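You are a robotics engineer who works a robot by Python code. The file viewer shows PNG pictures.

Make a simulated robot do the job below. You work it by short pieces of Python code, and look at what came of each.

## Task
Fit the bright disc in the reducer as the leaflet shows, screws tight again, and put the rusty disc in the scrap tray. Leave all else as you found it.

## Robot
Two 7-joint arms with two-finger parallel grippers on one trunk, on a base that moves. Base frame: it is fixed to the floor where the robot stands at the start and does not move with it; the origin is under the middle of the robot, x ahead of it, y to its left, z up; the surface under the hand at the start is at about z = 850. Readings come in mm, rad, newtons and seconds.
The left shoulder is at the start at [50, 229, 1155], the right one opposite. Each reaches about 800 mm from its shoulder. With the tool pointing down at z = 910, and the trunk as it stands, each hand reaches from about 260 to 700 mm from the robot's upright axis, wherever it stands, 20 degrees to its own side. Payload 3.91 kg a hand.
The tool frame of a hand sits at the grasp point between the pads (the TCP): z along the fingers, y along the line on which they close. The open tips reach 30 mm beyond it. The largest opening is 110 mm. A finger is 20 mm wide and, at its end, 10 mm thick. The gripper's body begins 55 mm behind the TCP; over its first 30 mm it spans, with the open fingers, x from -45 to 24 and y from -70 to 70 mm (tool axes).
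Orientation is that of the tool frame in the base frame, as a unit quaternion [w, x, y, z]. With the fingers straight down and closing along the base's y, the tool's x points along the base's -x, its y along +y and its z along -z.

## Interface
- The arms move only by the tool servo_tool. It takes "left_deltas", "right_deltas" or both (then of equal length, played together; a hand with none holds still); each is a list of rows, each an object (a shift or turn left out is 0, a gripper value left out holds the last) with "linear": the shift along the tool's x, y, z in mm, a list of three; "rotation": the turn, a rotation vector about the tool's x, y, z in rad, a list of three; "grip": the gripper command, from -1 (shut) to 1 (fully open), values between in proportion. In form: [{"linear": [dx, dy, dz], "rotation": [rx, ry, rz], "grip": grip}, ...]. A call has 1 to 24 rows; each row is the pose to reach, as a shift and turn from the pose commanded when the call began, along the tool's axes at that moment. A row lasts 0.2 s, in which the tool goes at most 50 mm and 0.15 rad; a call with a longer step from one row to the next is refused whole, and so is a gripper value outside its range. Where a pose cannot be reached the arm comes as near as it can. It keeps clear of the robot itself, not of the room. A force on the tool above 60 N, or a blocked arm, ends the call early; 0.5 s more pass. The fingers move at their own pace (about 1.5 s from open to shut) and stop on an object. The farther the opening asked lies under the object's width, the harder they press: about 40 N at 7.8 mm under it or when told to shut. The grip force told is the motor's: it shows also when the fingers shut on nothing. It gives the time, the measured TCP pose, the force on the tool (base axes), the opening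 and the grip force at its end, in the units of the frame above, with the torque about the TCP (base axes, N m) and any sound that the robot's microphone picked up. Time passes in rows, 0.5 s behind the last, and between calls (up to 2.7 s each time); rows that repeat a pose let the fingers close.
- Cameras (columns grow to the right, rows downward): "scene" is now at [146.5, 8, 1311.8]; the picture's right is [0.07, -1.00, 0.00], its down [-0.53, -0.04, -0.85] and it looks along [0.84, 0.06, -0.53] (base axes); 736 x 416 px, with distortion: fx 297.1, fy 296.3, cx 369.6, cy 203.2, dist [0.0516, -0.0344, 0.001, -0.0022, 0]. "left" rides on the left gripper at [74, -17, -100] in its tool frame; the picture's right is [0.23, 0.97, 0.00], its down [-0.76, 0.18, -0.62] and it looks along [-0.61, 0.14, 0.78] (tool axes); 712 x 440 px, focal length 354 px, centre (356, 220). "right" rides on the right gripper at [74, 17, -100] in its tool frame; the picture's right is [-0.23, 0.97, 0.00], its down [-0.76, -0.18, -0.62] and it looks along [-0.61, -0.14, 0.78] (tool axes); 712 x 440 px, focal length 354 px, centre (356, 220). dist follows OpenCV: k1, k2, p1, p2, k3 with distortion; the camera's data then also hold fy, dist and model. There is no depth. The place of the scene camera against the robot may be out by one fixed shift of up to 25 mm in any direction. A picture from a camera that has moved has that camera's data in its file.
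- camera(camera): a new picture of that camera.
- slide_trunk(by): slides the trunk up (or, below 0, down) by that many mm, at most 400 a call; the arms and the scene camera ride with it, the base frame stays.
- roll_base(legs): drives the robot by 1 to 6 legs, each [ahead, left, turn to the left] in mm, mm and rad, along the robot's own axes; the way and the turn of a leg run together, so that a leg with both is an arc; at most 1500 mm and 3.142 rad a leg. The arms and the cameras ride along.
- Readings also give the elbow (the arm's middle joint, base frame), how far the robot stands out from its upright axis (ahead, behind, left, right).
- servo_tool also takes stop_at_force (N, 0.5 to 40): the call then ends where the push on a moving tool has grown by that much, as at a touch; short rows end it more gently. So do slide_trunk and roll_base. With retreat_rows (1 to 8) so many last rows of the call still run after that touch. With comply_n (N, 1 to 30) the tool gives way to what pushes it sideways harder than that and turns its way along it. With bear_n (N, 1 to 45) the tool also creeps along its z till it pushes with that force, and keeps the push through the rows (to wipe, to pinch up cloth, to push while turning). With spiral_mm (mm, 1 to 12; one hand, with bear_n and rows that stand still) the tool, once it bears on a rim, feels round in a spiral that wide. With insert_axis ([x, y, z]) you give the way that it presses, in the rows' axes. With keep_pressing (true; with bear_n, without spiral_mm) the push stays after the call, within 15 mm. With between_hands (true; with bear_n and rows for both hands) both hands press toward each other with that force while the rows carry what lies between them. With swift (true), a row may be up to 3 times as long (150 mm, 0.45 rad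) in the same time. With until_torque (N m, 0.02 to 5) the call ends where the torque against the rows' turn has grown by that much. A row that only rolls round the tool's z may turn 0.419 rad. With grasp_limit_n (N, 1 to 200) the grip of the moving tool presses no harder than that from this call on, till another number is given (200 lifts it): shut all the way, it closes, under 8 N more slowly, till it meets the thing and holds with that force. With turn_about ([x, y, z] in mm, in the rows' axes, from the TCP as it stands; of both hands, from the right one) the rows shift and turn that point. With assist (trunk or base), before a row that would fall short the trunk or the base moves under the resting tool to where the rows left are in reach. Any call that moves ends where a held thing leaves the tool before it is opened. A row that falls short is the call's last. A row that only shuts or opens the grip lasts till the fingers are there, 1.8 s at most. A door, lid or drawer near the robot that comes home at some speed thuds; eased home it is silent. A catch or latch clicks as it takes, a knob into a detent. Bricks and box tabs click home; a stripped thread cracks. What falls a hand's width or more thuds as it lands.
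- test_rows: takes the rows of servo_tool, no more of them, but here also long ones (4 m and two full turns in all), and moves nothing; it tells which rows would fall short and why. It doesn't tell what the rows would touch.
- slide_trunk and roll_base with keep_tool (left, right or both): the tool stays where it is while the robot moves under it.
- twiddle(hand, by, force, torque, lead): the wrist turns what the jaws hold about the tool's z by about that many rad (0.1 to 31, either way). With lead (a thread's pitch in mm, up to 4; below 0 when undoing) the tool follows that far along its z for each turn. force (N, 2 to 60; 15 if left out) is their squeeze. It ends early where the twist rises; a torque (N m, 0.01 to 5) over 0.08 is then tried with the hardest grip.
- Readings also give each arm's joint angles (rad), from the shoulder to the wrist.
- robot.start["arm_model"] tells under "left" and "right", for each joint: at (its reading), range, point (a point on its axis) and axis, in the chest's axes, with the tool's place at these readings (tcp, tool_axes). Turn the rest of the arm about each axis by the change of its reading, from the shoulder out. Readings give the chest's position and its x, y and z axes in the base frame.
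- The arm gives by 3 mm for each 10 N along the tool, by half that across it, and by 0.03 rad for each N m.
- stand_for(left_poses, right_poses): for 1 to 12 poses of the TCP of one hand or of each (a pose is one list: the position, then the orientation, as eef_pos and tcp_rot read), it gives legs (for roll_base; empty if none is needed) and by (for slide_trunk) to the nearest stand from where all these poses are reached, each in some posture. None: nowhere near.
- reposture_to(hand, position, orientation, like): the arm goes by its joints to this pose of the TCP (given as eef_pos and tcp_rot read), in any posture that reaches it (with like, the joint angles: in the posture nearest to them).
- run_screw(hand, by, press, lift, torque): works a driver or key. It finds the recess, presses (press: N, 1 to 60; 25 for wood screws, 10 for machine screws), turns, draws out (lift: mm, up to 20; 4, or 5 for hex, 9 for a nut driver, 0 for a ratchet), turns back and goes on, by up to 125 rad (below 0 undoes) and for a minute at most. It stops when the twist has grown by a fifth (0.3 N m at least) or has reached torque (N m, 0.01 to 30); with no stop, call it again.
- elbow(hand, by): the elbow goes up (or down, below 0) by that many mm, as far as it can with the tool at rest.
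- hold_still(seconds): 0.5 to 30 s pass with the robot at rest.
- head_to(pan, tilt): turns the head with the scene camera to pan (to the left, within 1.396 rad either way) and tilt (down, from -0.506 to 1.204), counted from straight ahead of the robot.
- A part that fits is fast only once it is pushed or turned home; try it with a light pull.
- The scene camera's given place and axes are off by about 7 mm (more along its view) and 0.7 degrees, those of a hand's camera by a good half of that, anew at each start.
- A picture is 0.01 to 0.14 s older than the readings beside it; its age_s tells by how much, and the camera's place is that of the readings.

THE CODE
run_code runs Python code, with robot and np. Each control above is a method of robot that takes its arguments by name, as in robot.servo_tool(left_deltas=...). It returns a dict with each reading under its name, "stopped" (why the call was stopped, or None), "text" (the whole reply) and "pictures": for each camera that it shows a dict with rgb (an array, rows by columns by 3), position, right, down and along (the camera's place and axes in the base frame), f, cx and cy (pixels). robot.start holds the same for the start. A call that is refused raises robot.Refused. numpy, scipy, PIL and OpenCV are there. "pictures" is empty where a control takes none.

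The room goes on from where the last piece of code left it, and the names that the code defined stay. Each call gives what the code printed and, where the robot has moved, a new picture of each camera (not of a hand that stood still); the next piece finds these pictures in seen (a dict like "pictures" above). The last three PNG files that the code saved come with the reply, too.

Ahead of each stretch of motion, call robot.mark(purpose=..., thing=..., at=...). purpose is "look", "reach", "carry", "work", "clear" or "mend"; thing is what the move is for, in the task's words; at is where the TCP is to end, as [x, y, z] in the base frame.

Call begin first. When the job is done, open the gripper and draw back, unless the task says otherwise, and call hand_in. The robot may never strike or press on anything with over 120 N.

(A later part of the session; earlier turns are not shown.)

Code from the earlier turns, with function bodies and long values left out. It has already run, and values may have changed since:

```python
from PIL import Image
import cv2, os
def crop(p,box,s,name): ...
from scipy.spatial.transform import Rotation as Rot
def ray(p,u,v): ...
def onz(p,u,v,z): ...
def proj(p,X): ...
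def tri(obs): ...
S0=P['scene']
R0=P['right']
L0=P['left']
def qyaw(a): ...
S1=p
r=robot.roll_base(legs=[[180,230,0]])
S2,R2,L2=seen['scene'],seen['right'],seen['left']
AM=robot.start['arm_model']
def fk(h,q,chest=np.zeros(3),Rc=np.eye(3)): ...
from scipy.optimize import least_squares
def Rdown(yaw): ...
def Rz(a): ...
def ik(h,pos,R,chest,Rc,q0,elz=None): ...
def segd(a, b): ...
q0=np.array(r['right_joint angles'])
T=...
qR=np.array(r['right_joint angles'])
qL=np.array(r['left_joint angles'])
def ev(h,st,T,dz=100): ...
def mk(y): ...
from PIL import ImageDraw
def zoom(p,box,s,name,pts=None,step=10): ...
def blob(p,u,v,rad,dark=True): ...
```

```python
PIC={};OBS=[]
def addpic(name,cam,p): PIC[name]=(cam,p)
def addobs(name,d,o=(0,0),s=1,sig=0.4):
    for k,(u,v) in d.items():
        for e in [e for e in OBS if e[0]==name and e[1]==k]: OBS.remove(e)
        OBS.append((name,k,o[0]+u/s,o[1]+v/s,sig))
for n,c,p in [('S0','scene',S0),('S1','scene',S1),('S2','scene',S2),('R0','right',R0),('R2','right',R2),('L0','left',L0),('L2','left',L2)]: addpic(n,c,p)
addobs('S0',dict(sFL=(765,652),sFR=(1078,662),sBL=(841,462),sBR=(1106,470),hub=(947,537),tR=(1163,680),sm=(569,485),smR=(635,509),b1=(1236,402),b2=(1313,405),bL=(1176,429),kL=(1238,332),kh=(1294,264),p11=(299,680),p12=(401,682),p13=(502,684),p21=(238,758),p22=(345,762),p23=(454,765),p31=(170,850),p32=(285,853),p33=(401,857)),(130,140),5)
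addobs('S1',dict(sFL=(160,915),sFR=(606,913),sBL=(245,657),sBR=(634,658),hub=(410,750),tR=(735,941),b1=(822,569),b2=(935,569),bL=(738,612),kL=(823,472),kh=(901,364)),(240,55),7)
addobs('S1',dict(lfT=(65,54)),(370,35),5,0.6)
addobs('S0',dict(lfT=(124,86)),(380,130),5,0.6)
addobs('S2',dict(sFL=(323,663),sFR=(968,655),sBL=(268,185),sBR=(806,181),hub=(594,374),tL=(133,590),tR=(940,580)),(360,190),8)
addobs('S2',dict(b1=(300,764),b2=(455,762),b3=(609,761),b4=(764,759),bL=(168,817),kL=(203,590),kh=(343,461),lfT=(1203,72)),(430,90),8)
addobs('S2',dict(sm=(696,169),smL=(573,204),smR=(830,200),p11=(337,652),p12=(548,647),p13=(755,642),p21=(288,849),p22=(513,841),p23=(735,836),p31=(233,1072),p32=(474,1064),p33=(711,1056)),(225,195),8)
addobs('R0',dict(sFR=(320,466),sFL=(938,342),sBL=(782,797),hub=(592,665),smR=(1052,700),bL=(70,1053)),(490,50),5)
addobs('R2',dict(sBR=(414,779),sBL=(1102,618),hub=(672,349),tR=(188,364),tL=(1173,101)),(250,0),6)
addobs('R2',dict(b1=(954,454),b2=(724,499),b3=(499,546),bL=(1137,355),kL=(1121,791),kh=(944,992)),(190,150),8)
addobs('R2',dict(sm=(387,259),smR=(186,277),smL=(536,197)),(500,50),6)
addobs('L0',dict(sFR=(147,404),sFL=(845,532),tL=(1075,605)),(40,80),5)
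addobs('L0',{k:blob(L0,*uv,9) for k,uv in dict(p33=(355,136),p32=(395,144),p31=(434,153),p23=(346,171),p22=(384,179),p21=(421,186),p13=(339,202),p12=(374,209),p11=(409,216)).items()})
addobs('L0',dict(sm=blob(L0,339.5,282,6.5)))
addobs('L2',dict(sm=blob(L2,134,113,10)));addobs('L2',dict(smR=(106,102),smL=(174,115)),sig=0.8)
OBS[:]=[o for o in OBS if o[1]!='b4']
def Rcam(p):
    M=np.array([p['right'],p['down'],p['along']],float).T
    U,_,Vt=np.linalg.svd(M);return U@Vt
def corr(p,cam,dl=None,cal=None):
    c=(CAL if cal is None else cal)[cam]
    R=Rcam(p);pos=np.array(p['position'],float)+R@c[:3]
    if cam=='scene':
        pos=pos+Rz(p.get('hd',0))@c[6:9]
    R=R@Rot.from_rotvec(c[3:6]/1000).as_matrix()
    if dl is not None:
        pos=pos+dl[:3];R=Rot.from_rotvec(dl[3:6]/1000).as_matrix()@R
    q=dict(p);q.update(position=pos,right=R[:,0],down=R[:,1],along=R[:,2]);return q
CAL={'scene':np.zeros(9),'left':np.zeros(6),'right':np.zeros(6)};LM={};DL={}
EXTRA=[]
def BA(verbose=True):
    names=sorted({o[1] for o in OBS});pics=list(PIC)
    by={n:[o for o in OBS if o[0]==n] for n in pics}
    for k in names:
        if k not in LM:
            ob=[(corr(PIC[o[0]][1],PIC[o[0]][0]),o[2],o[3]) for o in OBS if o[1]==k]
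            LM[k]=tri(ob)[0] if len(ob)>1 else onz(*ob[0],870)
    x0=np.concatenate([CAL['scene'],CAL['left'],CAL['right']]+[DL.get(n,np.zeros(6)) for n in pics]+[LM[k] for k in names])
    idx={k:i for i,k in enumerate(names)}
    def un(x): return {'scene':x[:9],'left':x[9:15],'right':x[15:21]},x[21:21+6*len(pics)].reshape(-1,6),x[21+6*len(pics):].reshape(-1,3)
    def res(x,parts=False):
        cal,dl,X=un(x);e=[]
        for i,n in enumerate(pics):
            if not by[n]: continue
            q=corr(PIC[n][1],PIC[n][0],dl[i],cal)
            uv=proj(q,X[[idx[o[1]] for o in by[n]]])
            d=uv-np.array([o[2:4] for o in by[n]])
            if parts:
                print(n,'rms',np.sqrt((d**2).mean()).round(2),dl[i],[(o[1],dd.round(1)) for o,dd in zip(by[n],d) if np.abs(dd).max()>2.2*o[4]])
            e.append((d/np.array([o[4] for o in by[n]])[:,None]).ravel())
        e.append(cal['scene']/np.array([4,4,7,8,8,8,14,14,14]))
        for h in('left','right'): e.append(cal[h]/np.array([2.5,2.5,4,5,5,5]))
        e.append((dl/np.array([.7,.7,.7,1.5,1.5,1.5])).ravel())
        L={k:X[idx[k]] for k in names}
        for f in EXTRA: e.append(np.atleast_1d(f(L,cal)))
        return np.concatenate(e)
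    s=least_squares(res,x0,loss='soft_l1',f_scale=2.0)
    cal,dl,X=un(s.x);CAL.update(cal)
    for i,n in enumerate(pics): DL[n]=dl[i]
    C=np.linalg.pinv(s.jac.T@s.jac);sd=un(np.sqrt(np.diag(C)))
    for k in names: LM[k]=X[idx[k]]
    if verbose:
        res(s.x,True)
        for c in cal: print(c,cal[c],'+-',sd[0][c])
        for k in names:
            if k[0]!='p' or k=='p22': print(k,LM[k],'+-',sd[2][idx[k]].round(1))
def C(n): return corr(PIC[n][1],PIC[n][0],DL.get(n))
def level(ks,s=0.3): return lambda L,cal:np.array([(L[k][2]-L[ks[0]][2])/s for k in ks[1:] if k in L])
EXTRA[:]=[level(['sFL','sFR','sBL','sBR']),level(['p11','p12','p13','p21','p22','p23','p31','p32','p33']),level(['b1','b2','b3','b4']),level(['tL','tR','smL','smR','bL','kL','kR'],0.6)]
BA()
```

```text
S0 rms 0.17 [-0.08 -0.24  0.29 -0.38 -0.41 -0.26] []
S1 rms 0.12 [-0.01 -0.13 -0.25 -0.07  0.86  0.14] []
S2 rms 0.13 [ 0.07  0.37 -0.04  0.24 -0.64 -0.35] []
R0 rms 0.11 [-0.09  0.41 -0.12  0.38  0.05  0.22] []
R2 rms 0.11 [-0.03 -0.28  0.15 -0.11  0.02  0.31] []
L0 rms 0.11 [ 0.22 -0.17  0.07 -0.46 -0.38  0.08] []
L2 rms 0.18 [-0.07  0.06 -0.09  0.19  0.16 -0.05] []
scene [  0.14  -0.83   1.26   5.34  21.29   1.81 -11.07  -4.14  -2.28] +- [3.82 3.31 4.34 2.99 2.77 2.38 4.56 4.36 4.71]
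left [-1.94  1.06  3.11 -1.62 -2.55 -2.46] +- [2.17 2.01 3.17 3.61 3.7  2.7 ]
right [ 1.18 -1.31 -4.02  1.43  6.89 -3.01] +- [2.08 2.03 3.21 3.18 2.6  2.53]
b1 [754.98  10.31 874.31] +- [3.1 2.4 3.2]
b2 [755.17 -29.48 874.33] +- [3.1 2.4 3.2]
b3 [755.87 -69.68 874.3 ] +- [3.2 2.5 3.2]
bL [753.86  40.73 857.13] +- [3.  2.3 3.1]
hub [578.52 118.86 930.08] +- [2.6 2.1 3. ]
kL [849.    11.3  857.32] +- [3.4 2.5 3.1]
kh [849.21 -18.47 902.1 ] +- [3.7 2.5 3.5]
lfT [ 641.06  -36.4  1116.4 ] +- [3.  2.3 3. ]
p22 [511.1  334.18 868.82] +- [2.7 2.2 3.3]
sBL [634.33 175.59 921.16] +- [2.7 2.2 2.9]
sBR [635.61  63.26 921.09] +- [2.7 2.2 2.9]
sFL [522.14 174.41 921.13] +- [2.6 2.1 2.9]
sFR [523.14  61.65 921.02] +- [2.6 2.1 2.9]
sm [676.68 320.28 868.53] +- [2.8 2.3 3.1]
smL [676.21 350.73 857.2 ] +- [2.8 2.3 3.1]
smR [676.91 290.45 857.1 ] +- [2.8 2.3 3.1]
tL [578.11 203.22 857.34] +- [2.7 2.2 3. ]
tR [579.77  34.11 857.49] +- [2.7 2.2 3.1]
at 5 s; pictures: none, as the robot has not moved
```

```python
ST={}
def upd(r):
    global last
    last=r
    for h in('left','right'):
        if h+'_eef_pos' in r:
            q=r[h+'_tcp_rot'];ST[h]=(np.array(r[h+'_eef_pos'],float),Rot.from_quat([q[1],q[2],q[3],q[0]]).as_matrix())
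    return r
def yawof(R): return np.arctan2(-R[1,0],-R[0,0])
def show(r,hs=('left','right')):
    print('t',r.get('t'),'stopped',r['stopped'])
    for h in hs:
        p,R=ST[h]
        print(h,p,'yaw %.3f'%yawof(R),'z',(R[:,2]*1000).round(1)[:2],'F',r[h+'_force'],'M',r[h+'_moment'],'w',r[h+'_width'],'g',r[h+'_gripper_force'],'\n   q',r[h+'_joint angles'],'elb',r[h+'_elbow'])
    known=('t:','left_','right_','trunk travel','robot x','stands out','chest','head pan')
    for l in r['text'].split('\n'):
        if not l.startswith(known): print('  >',l)
def mkrows(h,wps,v=40,w=0.13,grip=None,n=None,ease=True,start=None):
    p0,R0=start or ST[h]
    Ps=[p0]+[np.array(a[0],float) for a in wps];Rs=[R0]
    for a in wps: Rs.append(Rs[-1] if len(a)<2 or a[1] is None else (Rdown(a[1]) if np.isscalar(a[1]) else a[1]))
    c=[max(np.linalg.norm(Ps[i+1]-Ps[i])/v,Rot.from_matrix(Rs[i].T@Rs[i+1]).magnitude()/w,1e-6) for i in range(len(wps))]
    cum=np.r_[0,np.cumsum(c)];tot=cum[-1]
    N=n or int(np.ceil(tot+(1.5 if ease else 0)))
    N=max(N,1)
    wt=np.ones(N)
    if ease and N>=3: wt[0]=0.6;wt[-1]=0.3;wt[-2]=0.7
    s=np.cumsum(wt)/wt.sum()*tot
    rows=[]
    for x in s:
        i=min(np.searchsorted(cum,x,side='right')-1,len(wps)-1);f=np.clip((x-cum[i])/c[i],0,1)
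        p=Ps[i]+(Ps[i+1]-Ps[i])*f
        R=Rs[i]@Rot.from_rotvec(Rot.from_matrix(Rs[i].T@Rs[i+1]).as_rotvec()*f).as_matrix()
        row={'linear':(R0.T@(p-p0)).round(3).tolist(),'rotation':Rot.from_matrix(R0.T@R).as_rotvec().round(5).tolist()}
        if grip is not None: row['grip']=float(grip)
        rows.append(row)
    return rows
def G(wd): return float(np.clip(wd/55-1,-1,1))
def go(h,wps,v=40,w=0.13,grip=None,hold=0,test=False,n=None,ease=True,quiet=False,**kw):
    rows=mkrows(h,wps,v,w,grip,n,ease);rows+=[dict(rows[-1])]*hold
    if test:
        t=robot.test_rows(**{h+'_deltas':rows})['text'];print(len(rows),t);return t
    r=upd(robot.servo_tool(**{h+'_deltas':rows},**kw))
    if not quiet: show(r,(h,))
    return r
def snap(name,cam):
    p=robot.camera(camera=cam)['pictures'][cam];p=dict(p)
    p['hd']=last['robot x, y, heading'][2]
    if cam!='scene': p['tcp']=ST[cam]
    addpic(name,cam,p);return p
robot.mark(purpose='reach',thing='hex key',at=[620,168,1246])
r=upd(robot.slide_trunk(by=100));show(r,('right',))
r=upd(robot.roll_base(legs=[[22,-28,0.2]]));show(r);print(r['robot x, y, heading'],r['chest position'])
```

```text
t 7.2 stopped None
right [ 579.5  111.3 1245.1] yaw -0.004 z [0. 2.] F [0.4, -0.3, -0.7] M [-0.01, 0.0, 0.02] w 109.8 g 0.0 
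   q [1.812, 0.583, -1.278, 1.808, -1.257, 1.927, -1.827] elb [488.1, -151.5, 1327.6]
t 8.5 stopped None
left [ 538.3  556.1 1182.5] yaw 0.200 z [2.  0.2] F [0.1, 0.0, -0.2] M [0.02, 0.0, 0.01] w 110.0 g 0.1 
   q [-0.506, 2.257, 0.623, 1.974, 2.121, -1.353, 0.721] elb [272.8, 688.0, 1427.6]
right [ 617.9  166.9 1246.2] yaw 0.198 z [0. 0.] F [-0.5, -0.3, 0.0] M [-0.01, 0.05, 0.01] w 109.8 g 0.1 
   q [1.813, 0.581, -1.276, 1.808, -1.255, 1.929, -1.827] elb [583.6, -109.6, 1325.6]
[203.8, 208.7, 0.203] [202.4, 203.7, 1254.7]
at 9 s; pictures: scene, right, left
```

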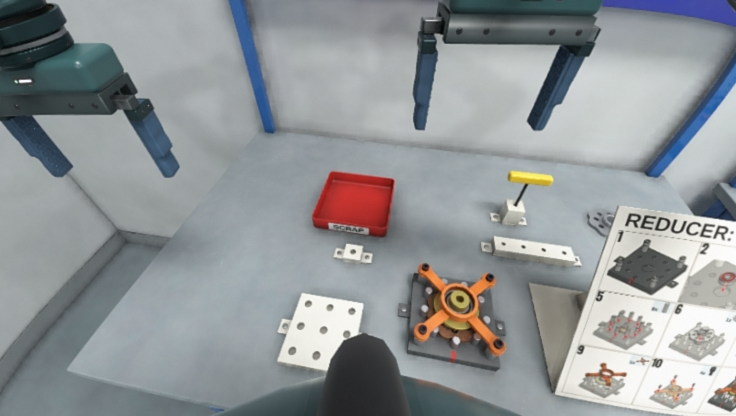

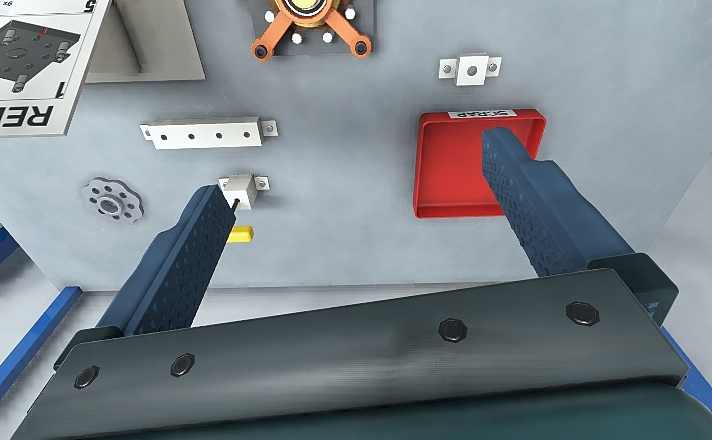

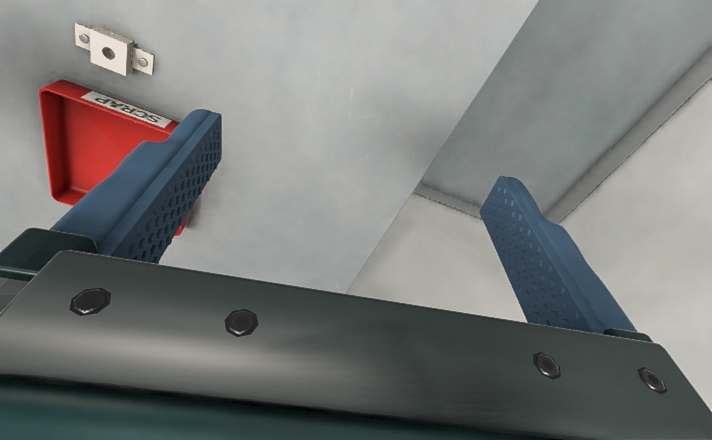

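```python
S3=snap('S3','scene');R3=snap('R3','right');L3=snap('L3','left')
def pred(n,ks=None):
    q=C(n);return {k:proj(q,LM[k])[0] for k in (ks or LM)}
zoom(R3,(70,160,160,240),14,'a.png')
zoom(R3,(130,0,380,250),6,'b.png',list(pred('R3').values()))
zoom(S3,(390,160,630,380),6,'c.png',list(pred('S3').values()))
```

```text
at 9 s; pictures: a.png, b.png, c.png
```

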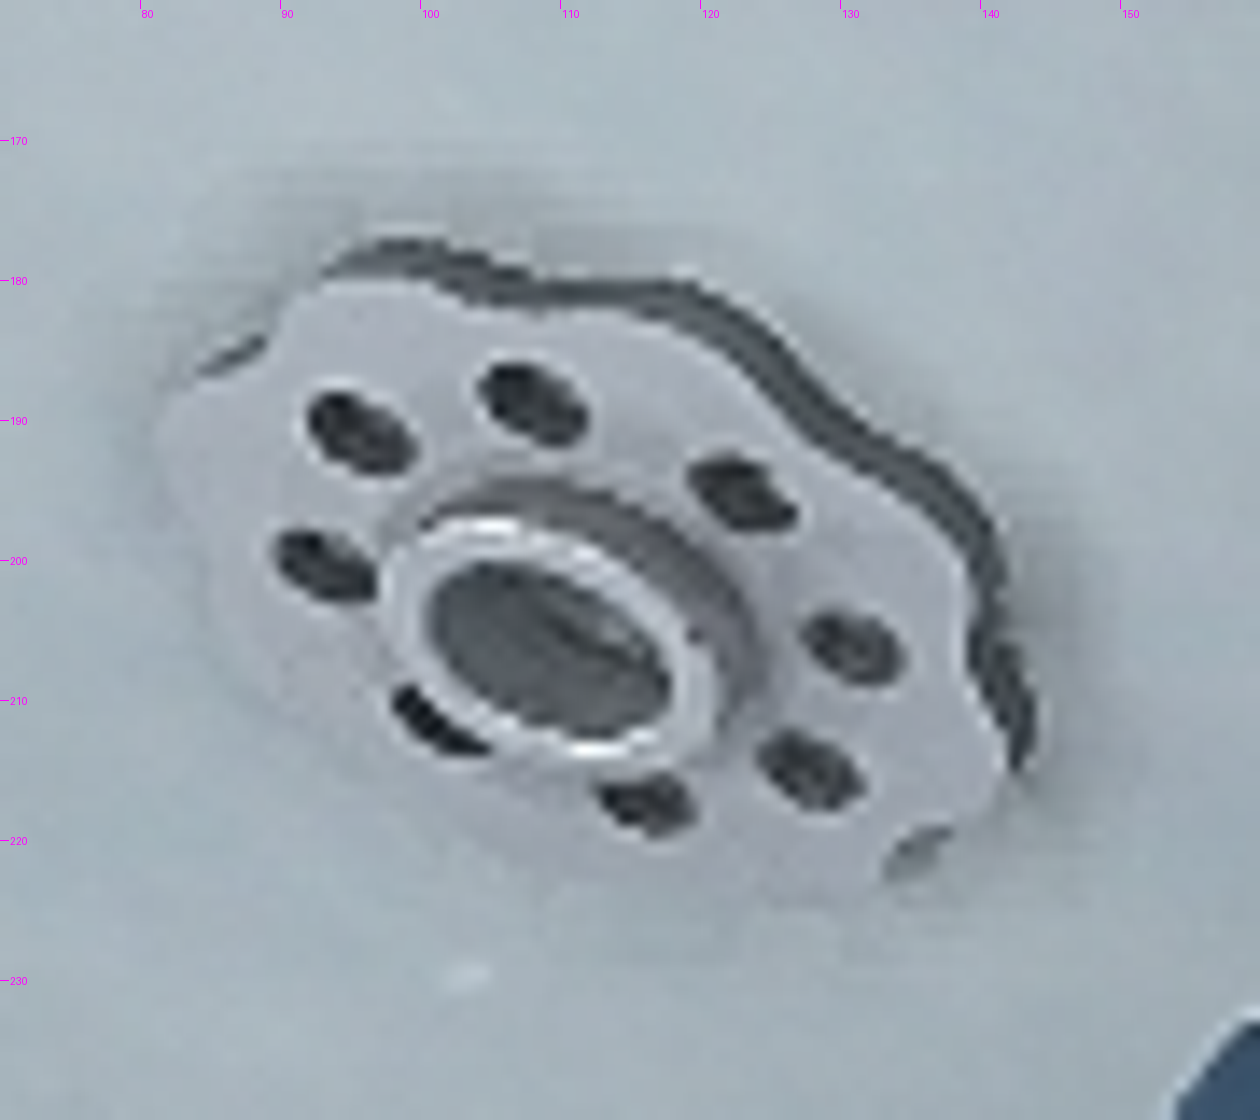

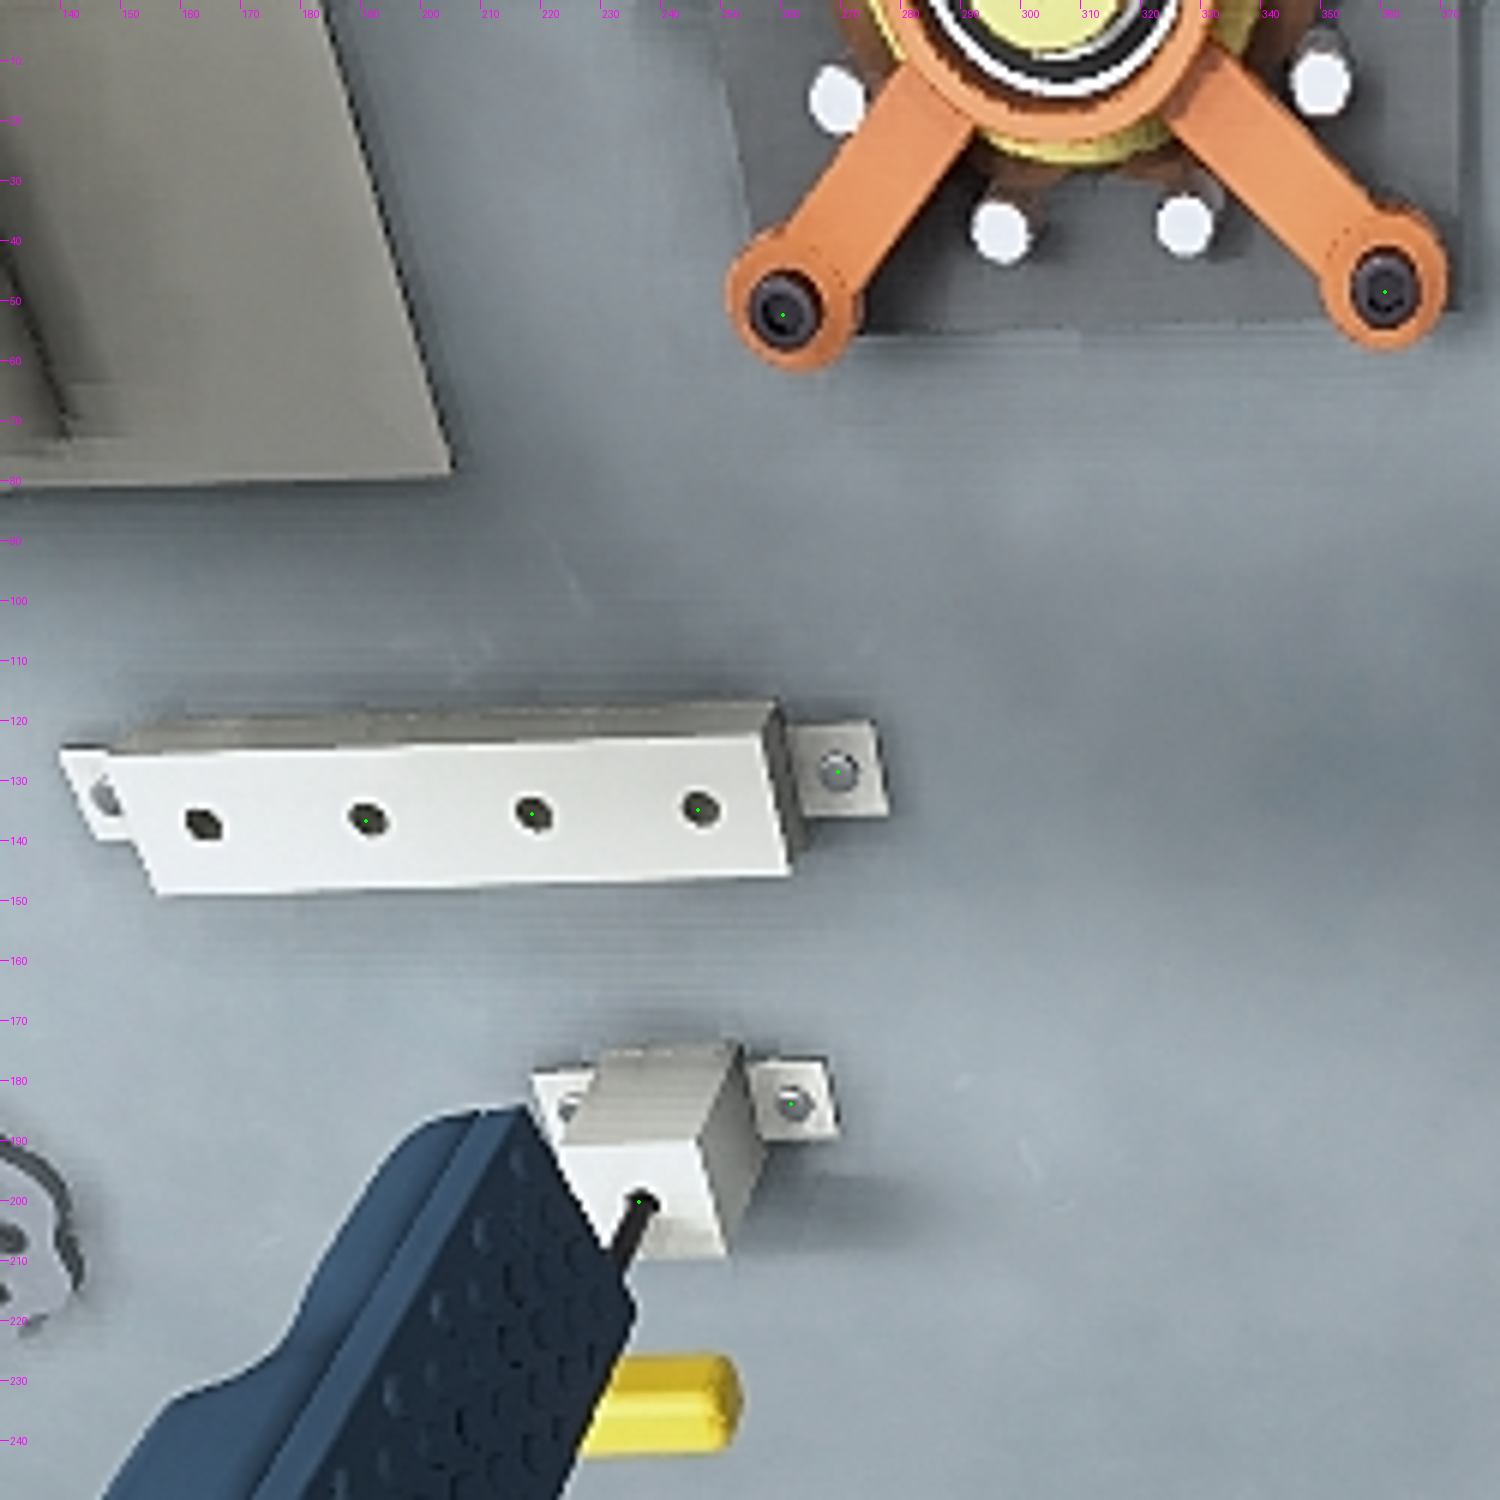

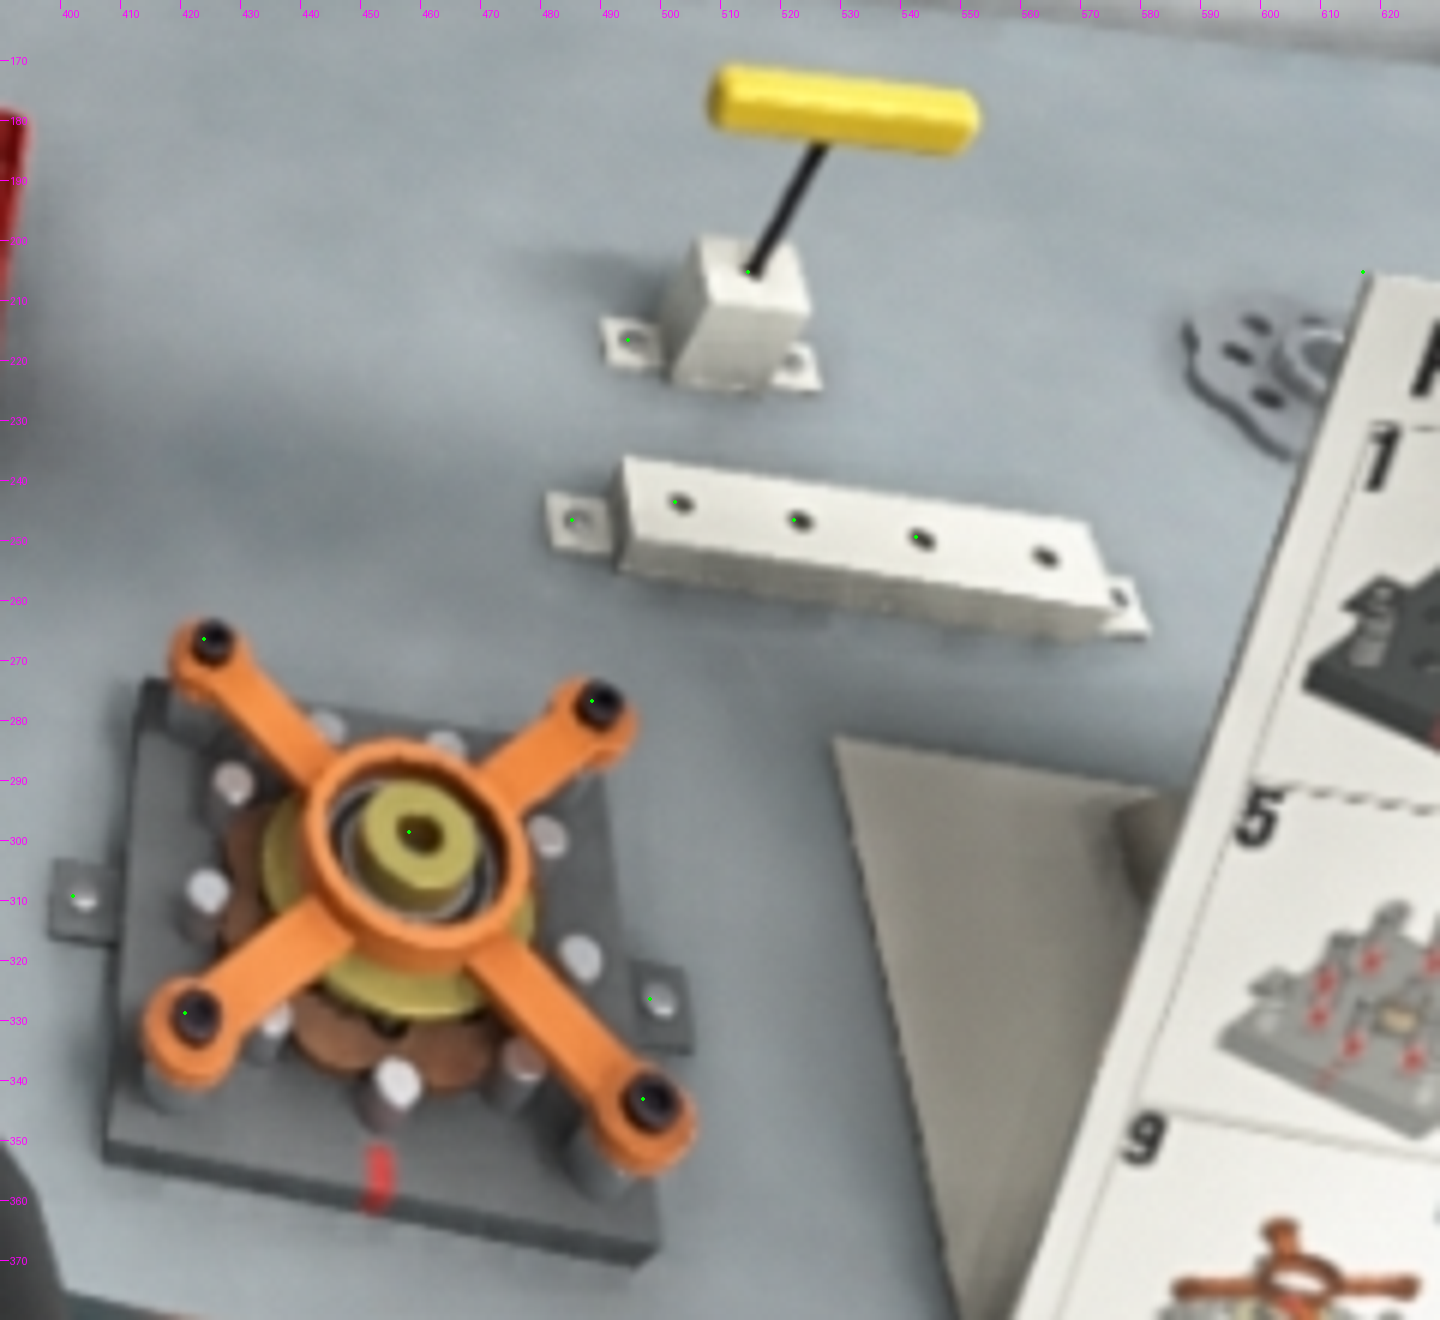

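```python
addobs('R3',dict(sBR=(783,314),sBL=(1385,290),b1=(700,808),b2=(533,814),b3=(367,819),b4=(203,824),bL=(839,772),kL=(793,1104),kh=(641,1203)),(130,0),6)
addobs('R3',dict(sm=blob(R3,472,71,7),lfT=(66.5,135)))
addobs('S3',dict(sFL=(197,1013),sFR=(655,1099),sBL=(213,639),sBR=(600,702),hub=(420,834),tL=(83,896),tR=(659,1000),b1=(681,503),b2=(800,521),b3=(922,539),b4=(1046,557),bL=(579,521),kL=(634,342),kh=(752,273),lfT=(1372,274)),(390,160),6)
addobs('S2',dict(b4=(764,759)),(430,90),8)
addobs('L3',dict(sm=blob(L3,109,53,9)))
BA()
print('handle',tri([(C('S3'),390+843/6,160+110/6),(C('S2'),430+433/8,90+192/8)]))
print('disc hub',onz(C('R3'),70+548/14,160+650/14,868))
robot.mark(purpose='reach',thing='hex key',at=[849,-18,1060])
t=go('right',[([790,20,1130],-1.1),([849,-18,1065],-np.pi/2)],grip=G(50),test=True)
```

```text
S0 rms 0.18 [-0.16 -0.41  0.42 -0.38 -0.52 -0.04] []
S1 rms 0.14 [ 0.13 -0.24 -0.14 -0.08  0.45 -0.19] []
S2 rms 0.15 [ 0.11 -0.34 -0.27 -0.38 -0.3  -0.56] []
R0 rms 0.17 [ 0.06  0.63 -0.19  0.22  0.17  0.26] []
R2 rms 0.13 [ 0.03 -0.16 -0.35 -0.51  0.    0.5 ] []
L0 rms 0.11 [ 0.24  0.2  -0.11  0.34 -0.18  0.22] []
L2 rms 0.22 [-0.43  0.19 -0.35  0.56  0.9  -0.23] []
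S3 rms 0.17 [-0.3   1.22 -0.01  0.51  0.28  0.35] []
R3 rms 0.19 [-0.13 -0.34  0.62  0.56  0.06 -0.24] []
L3 rms 0.18 [ 0.45 -0.43  0.44 -1.28 -1.31  0.02] []
scene [ -0.19  -1.63   1.64   4.86  24.2    0.57 -10.61  -2.09  -3.49] +- [3.81 3.32 4.28 2.55 2.52 2.1  4.3  4.22 4.64]
left [-1.98  1.12  4.1  -1.52 -5.4  -4.19] +- [1.97 1.91 3.07 3.34 3.77 2.51]
right [ 1.08 -0.93 -4.13  2.1   6.81 -2.89] +- [1.93 1.94 3.07 2.8  2.41 2.22]
b1 [754.46  10.53 874.71] +- [2.8 2.3 3.2]
b2 [754.78 -29.32 874.72] +- [2.9 2.3 3.2]
b3 [755.27 -69.4  874.71] +- [2.9 2.4 3.2]
b4 [ 755.51 -109.13  874.72] +- [3.  2.5 3.2]
bL [753.62  40.7  857.32] +- [2.8 2.2 3.1]
hub [578.48 118.86 930.2 ] +- [2.4 2.  3. ]
kL [848.62  11.32 857.47] +- [3.1 2.4 3.1]
kh [849.62 -18.58 901.61] +- [3.2 2.4 3.4]
lfT [ 641.59  -35.17 1115.72] +- [2.5 2.2 2.9]
p22 [511.44 333.65 868.68] +- [2.5 2.  3.3]
sBL [634.11 175.42 921.34] +- [2.5 2.  3. ]
sBR [635.4   63.31 921.28] +- [2.5 2.1 3. ]
sFL [522.33 174.44 921.29] +- [2.4 1.9 3. ]
sFR [523.45  61.87 921.15] +- [2.4 2.  3. ]
sm [676.45 319.91 868.51] +- [2.5 2.1 3.1]
smL [675.89 350.21 857.42] +- [2.5 2.1 3.1]
smR [676.61 290.06 857.37] +- [2.5 2.1 3.1]
tL [578.11 202.98 857.6 ] +- [2.4 2.  3.1]
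tR [579.73  34.22 857.85] +- [2.5 2.1 3.1]
handle (array([849.39, -19.22, 982.44]), [array([-0.1, -0. ]), array([0., 0.])])
disc hub [ 879.89 -249.61  868.  ]
16 every row is in reach
at 9 s; pictures: scene
```

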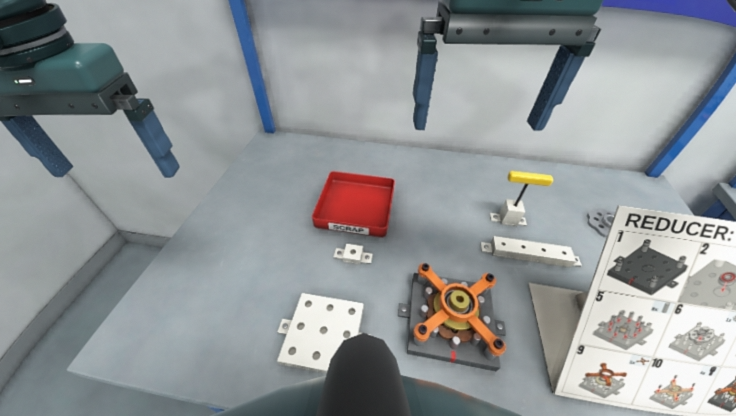

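```python
r=go('right',[([790,20,1130],-1.1),([849,-18,1065],-np.pi/2)],grip=G(50))
R4=snap('R4','right');S4=snap('S4','scene')
zoom(R4,(150,0,560,300),4,'a.png',list(pred('R4').values()))
```

```text
t 12.2 stopped None
right [ 849.8  -17.7 1065.8] yaw -1.568 z [-5.7  2.8] F [-0.5, -0.7, -0.2] M [-0.02, -0.02, -0.03] w 50.3 g 0.0 
   q [1.613, 0.709, -1.66, 1.011, -1.506, 1.539, -1.075] elb [579.1, -149.3, 1263.0]
  > right joints allow a turn about the tool's z of: [4.014, -1.92]
at 12 s; pictures: scene, right, a.png
```

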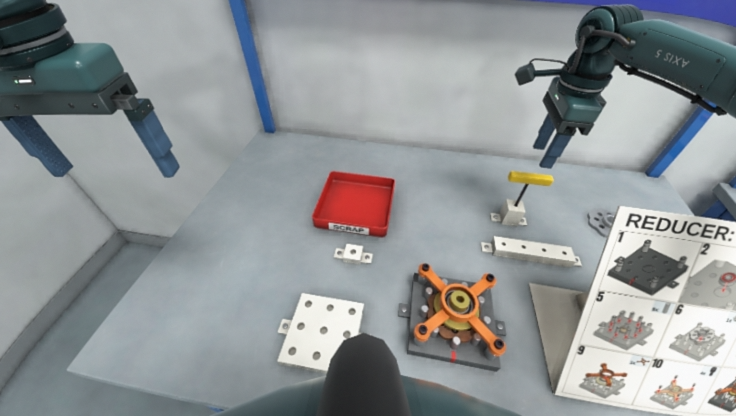

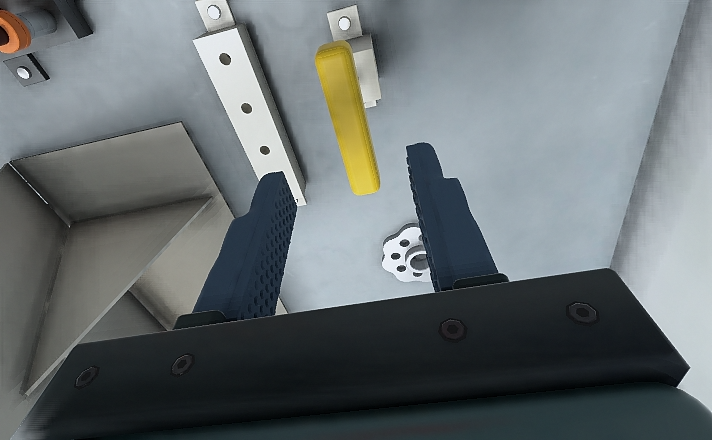

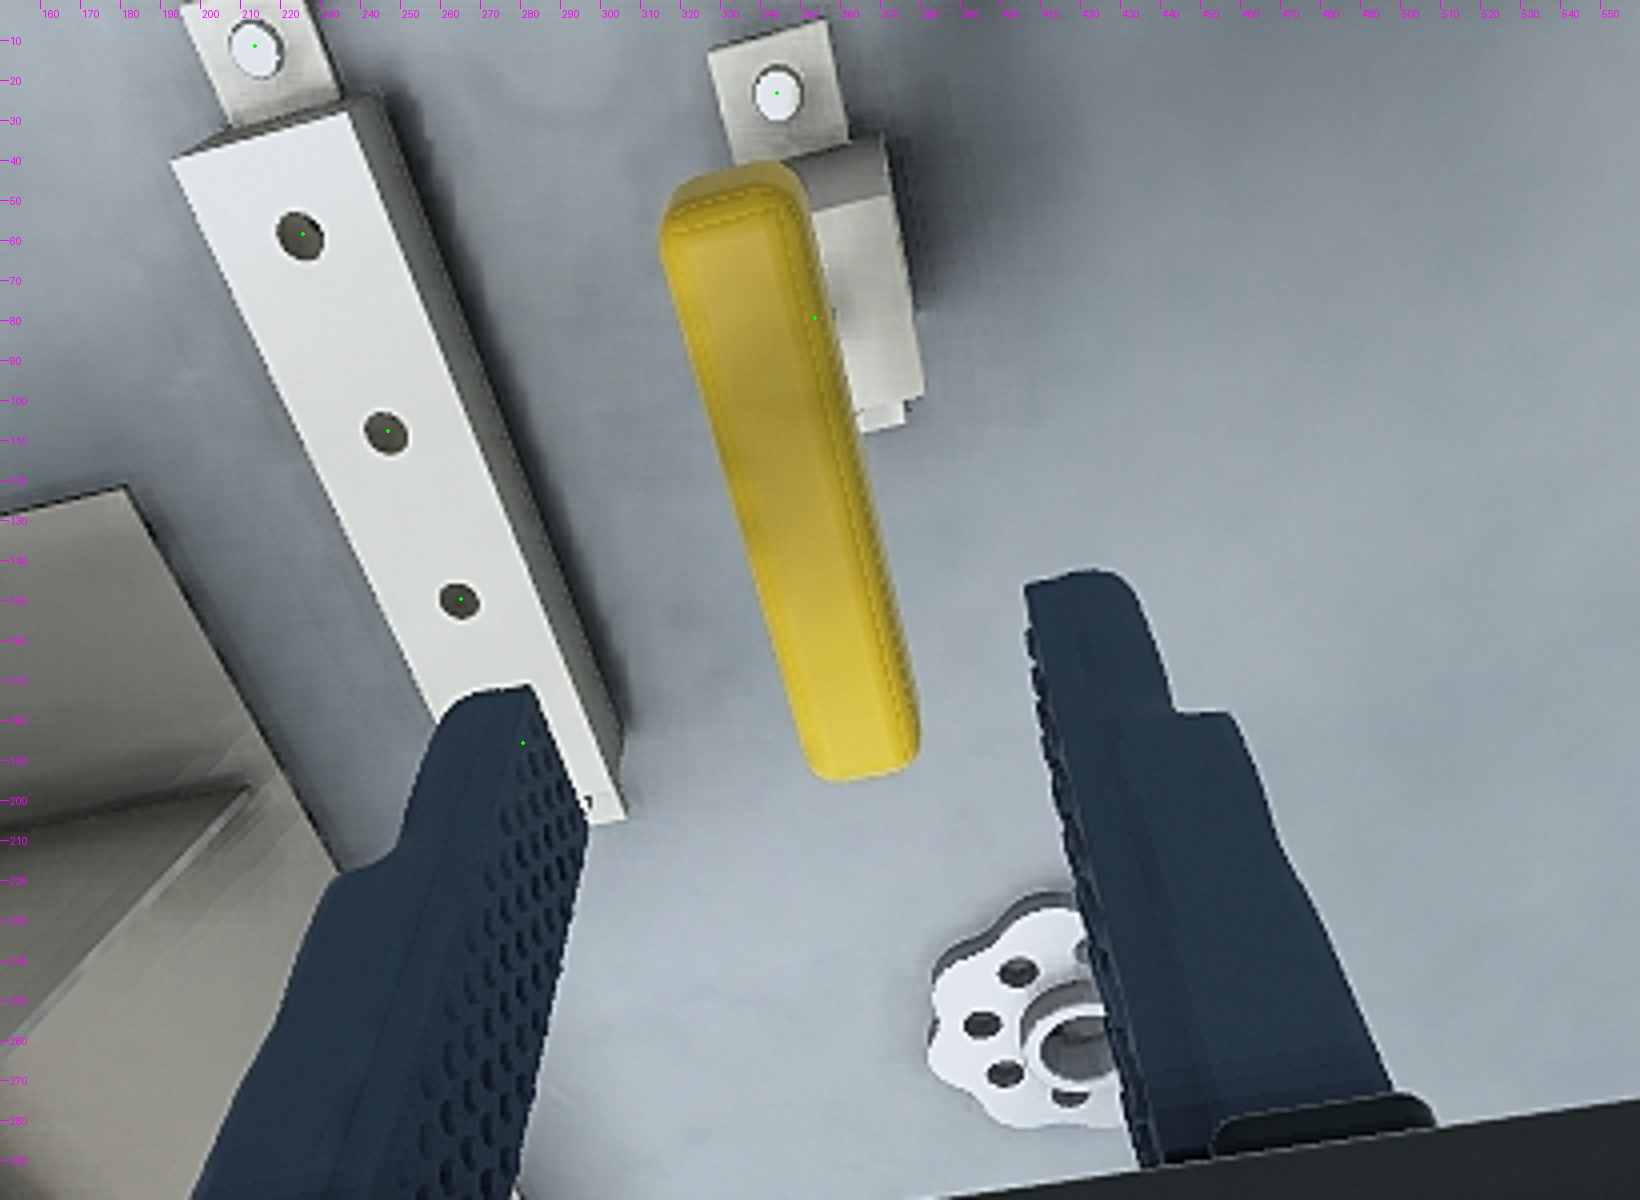

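```python
addobs('R4',dict(bL=(256,48),kL=(778,93),b1=(300,236),b2=(386,433),b3=(459,601)),(150,0),4)
addobs('R4',dict(tR=blob(R4,23,73,7,False)))
NOM={}
for h,ns in(('right',['R3','R4']),('left',['L3'])):
    for n in ns:
        p=PIC[n][1];t,R=p['tcp'];print(n,R.T@(p['position']-t),(R.T@Rcam(p)).round(4).tolist())
zoom(R4,(240,130,460,230),7,'a.png')
a=zoom(R3,(180,170,260,240),9,None);b=zoom(R3,(460,115,540,195),9,None)
def side(ims,name):
    W=sum(i.width for i in ims);H=max(i.height for i in ims);o=Image.new('RGB',(W,H));x=0
    for i in ims:o.paste(i,(x,0));x+=i.width
    o.save(name)
side([a,b],'b.png')
side([zoom(L3,(170,100,250,185),9,None),zoom(L3,(465,165,545,245),9,None)],'c.png')
```

```text
R3 [ 74.25  17.78 -99.4 ] [[-0.2262, -0.7616, -0.6073], [0.9741, -0.1767, -0.1412], [0.0003, -0.6235, 0.7818]]
R4 [ 73.93  17.15 -98.19] [[-0.2273, -0.7609, -0.6077], [0.9738, -0.1781, -0.1413], [-0.0007, -0.624, 0.7815]]
L3 [ 73.92 -14.77 -99.44] [[0.2272, -0.7631, -0.6051], [0.9739, 0.177, 0.1423], [-0.0015, -0.6216, 0.7834]]
at 12 s; pictures: a.png, b.png, c.png
```

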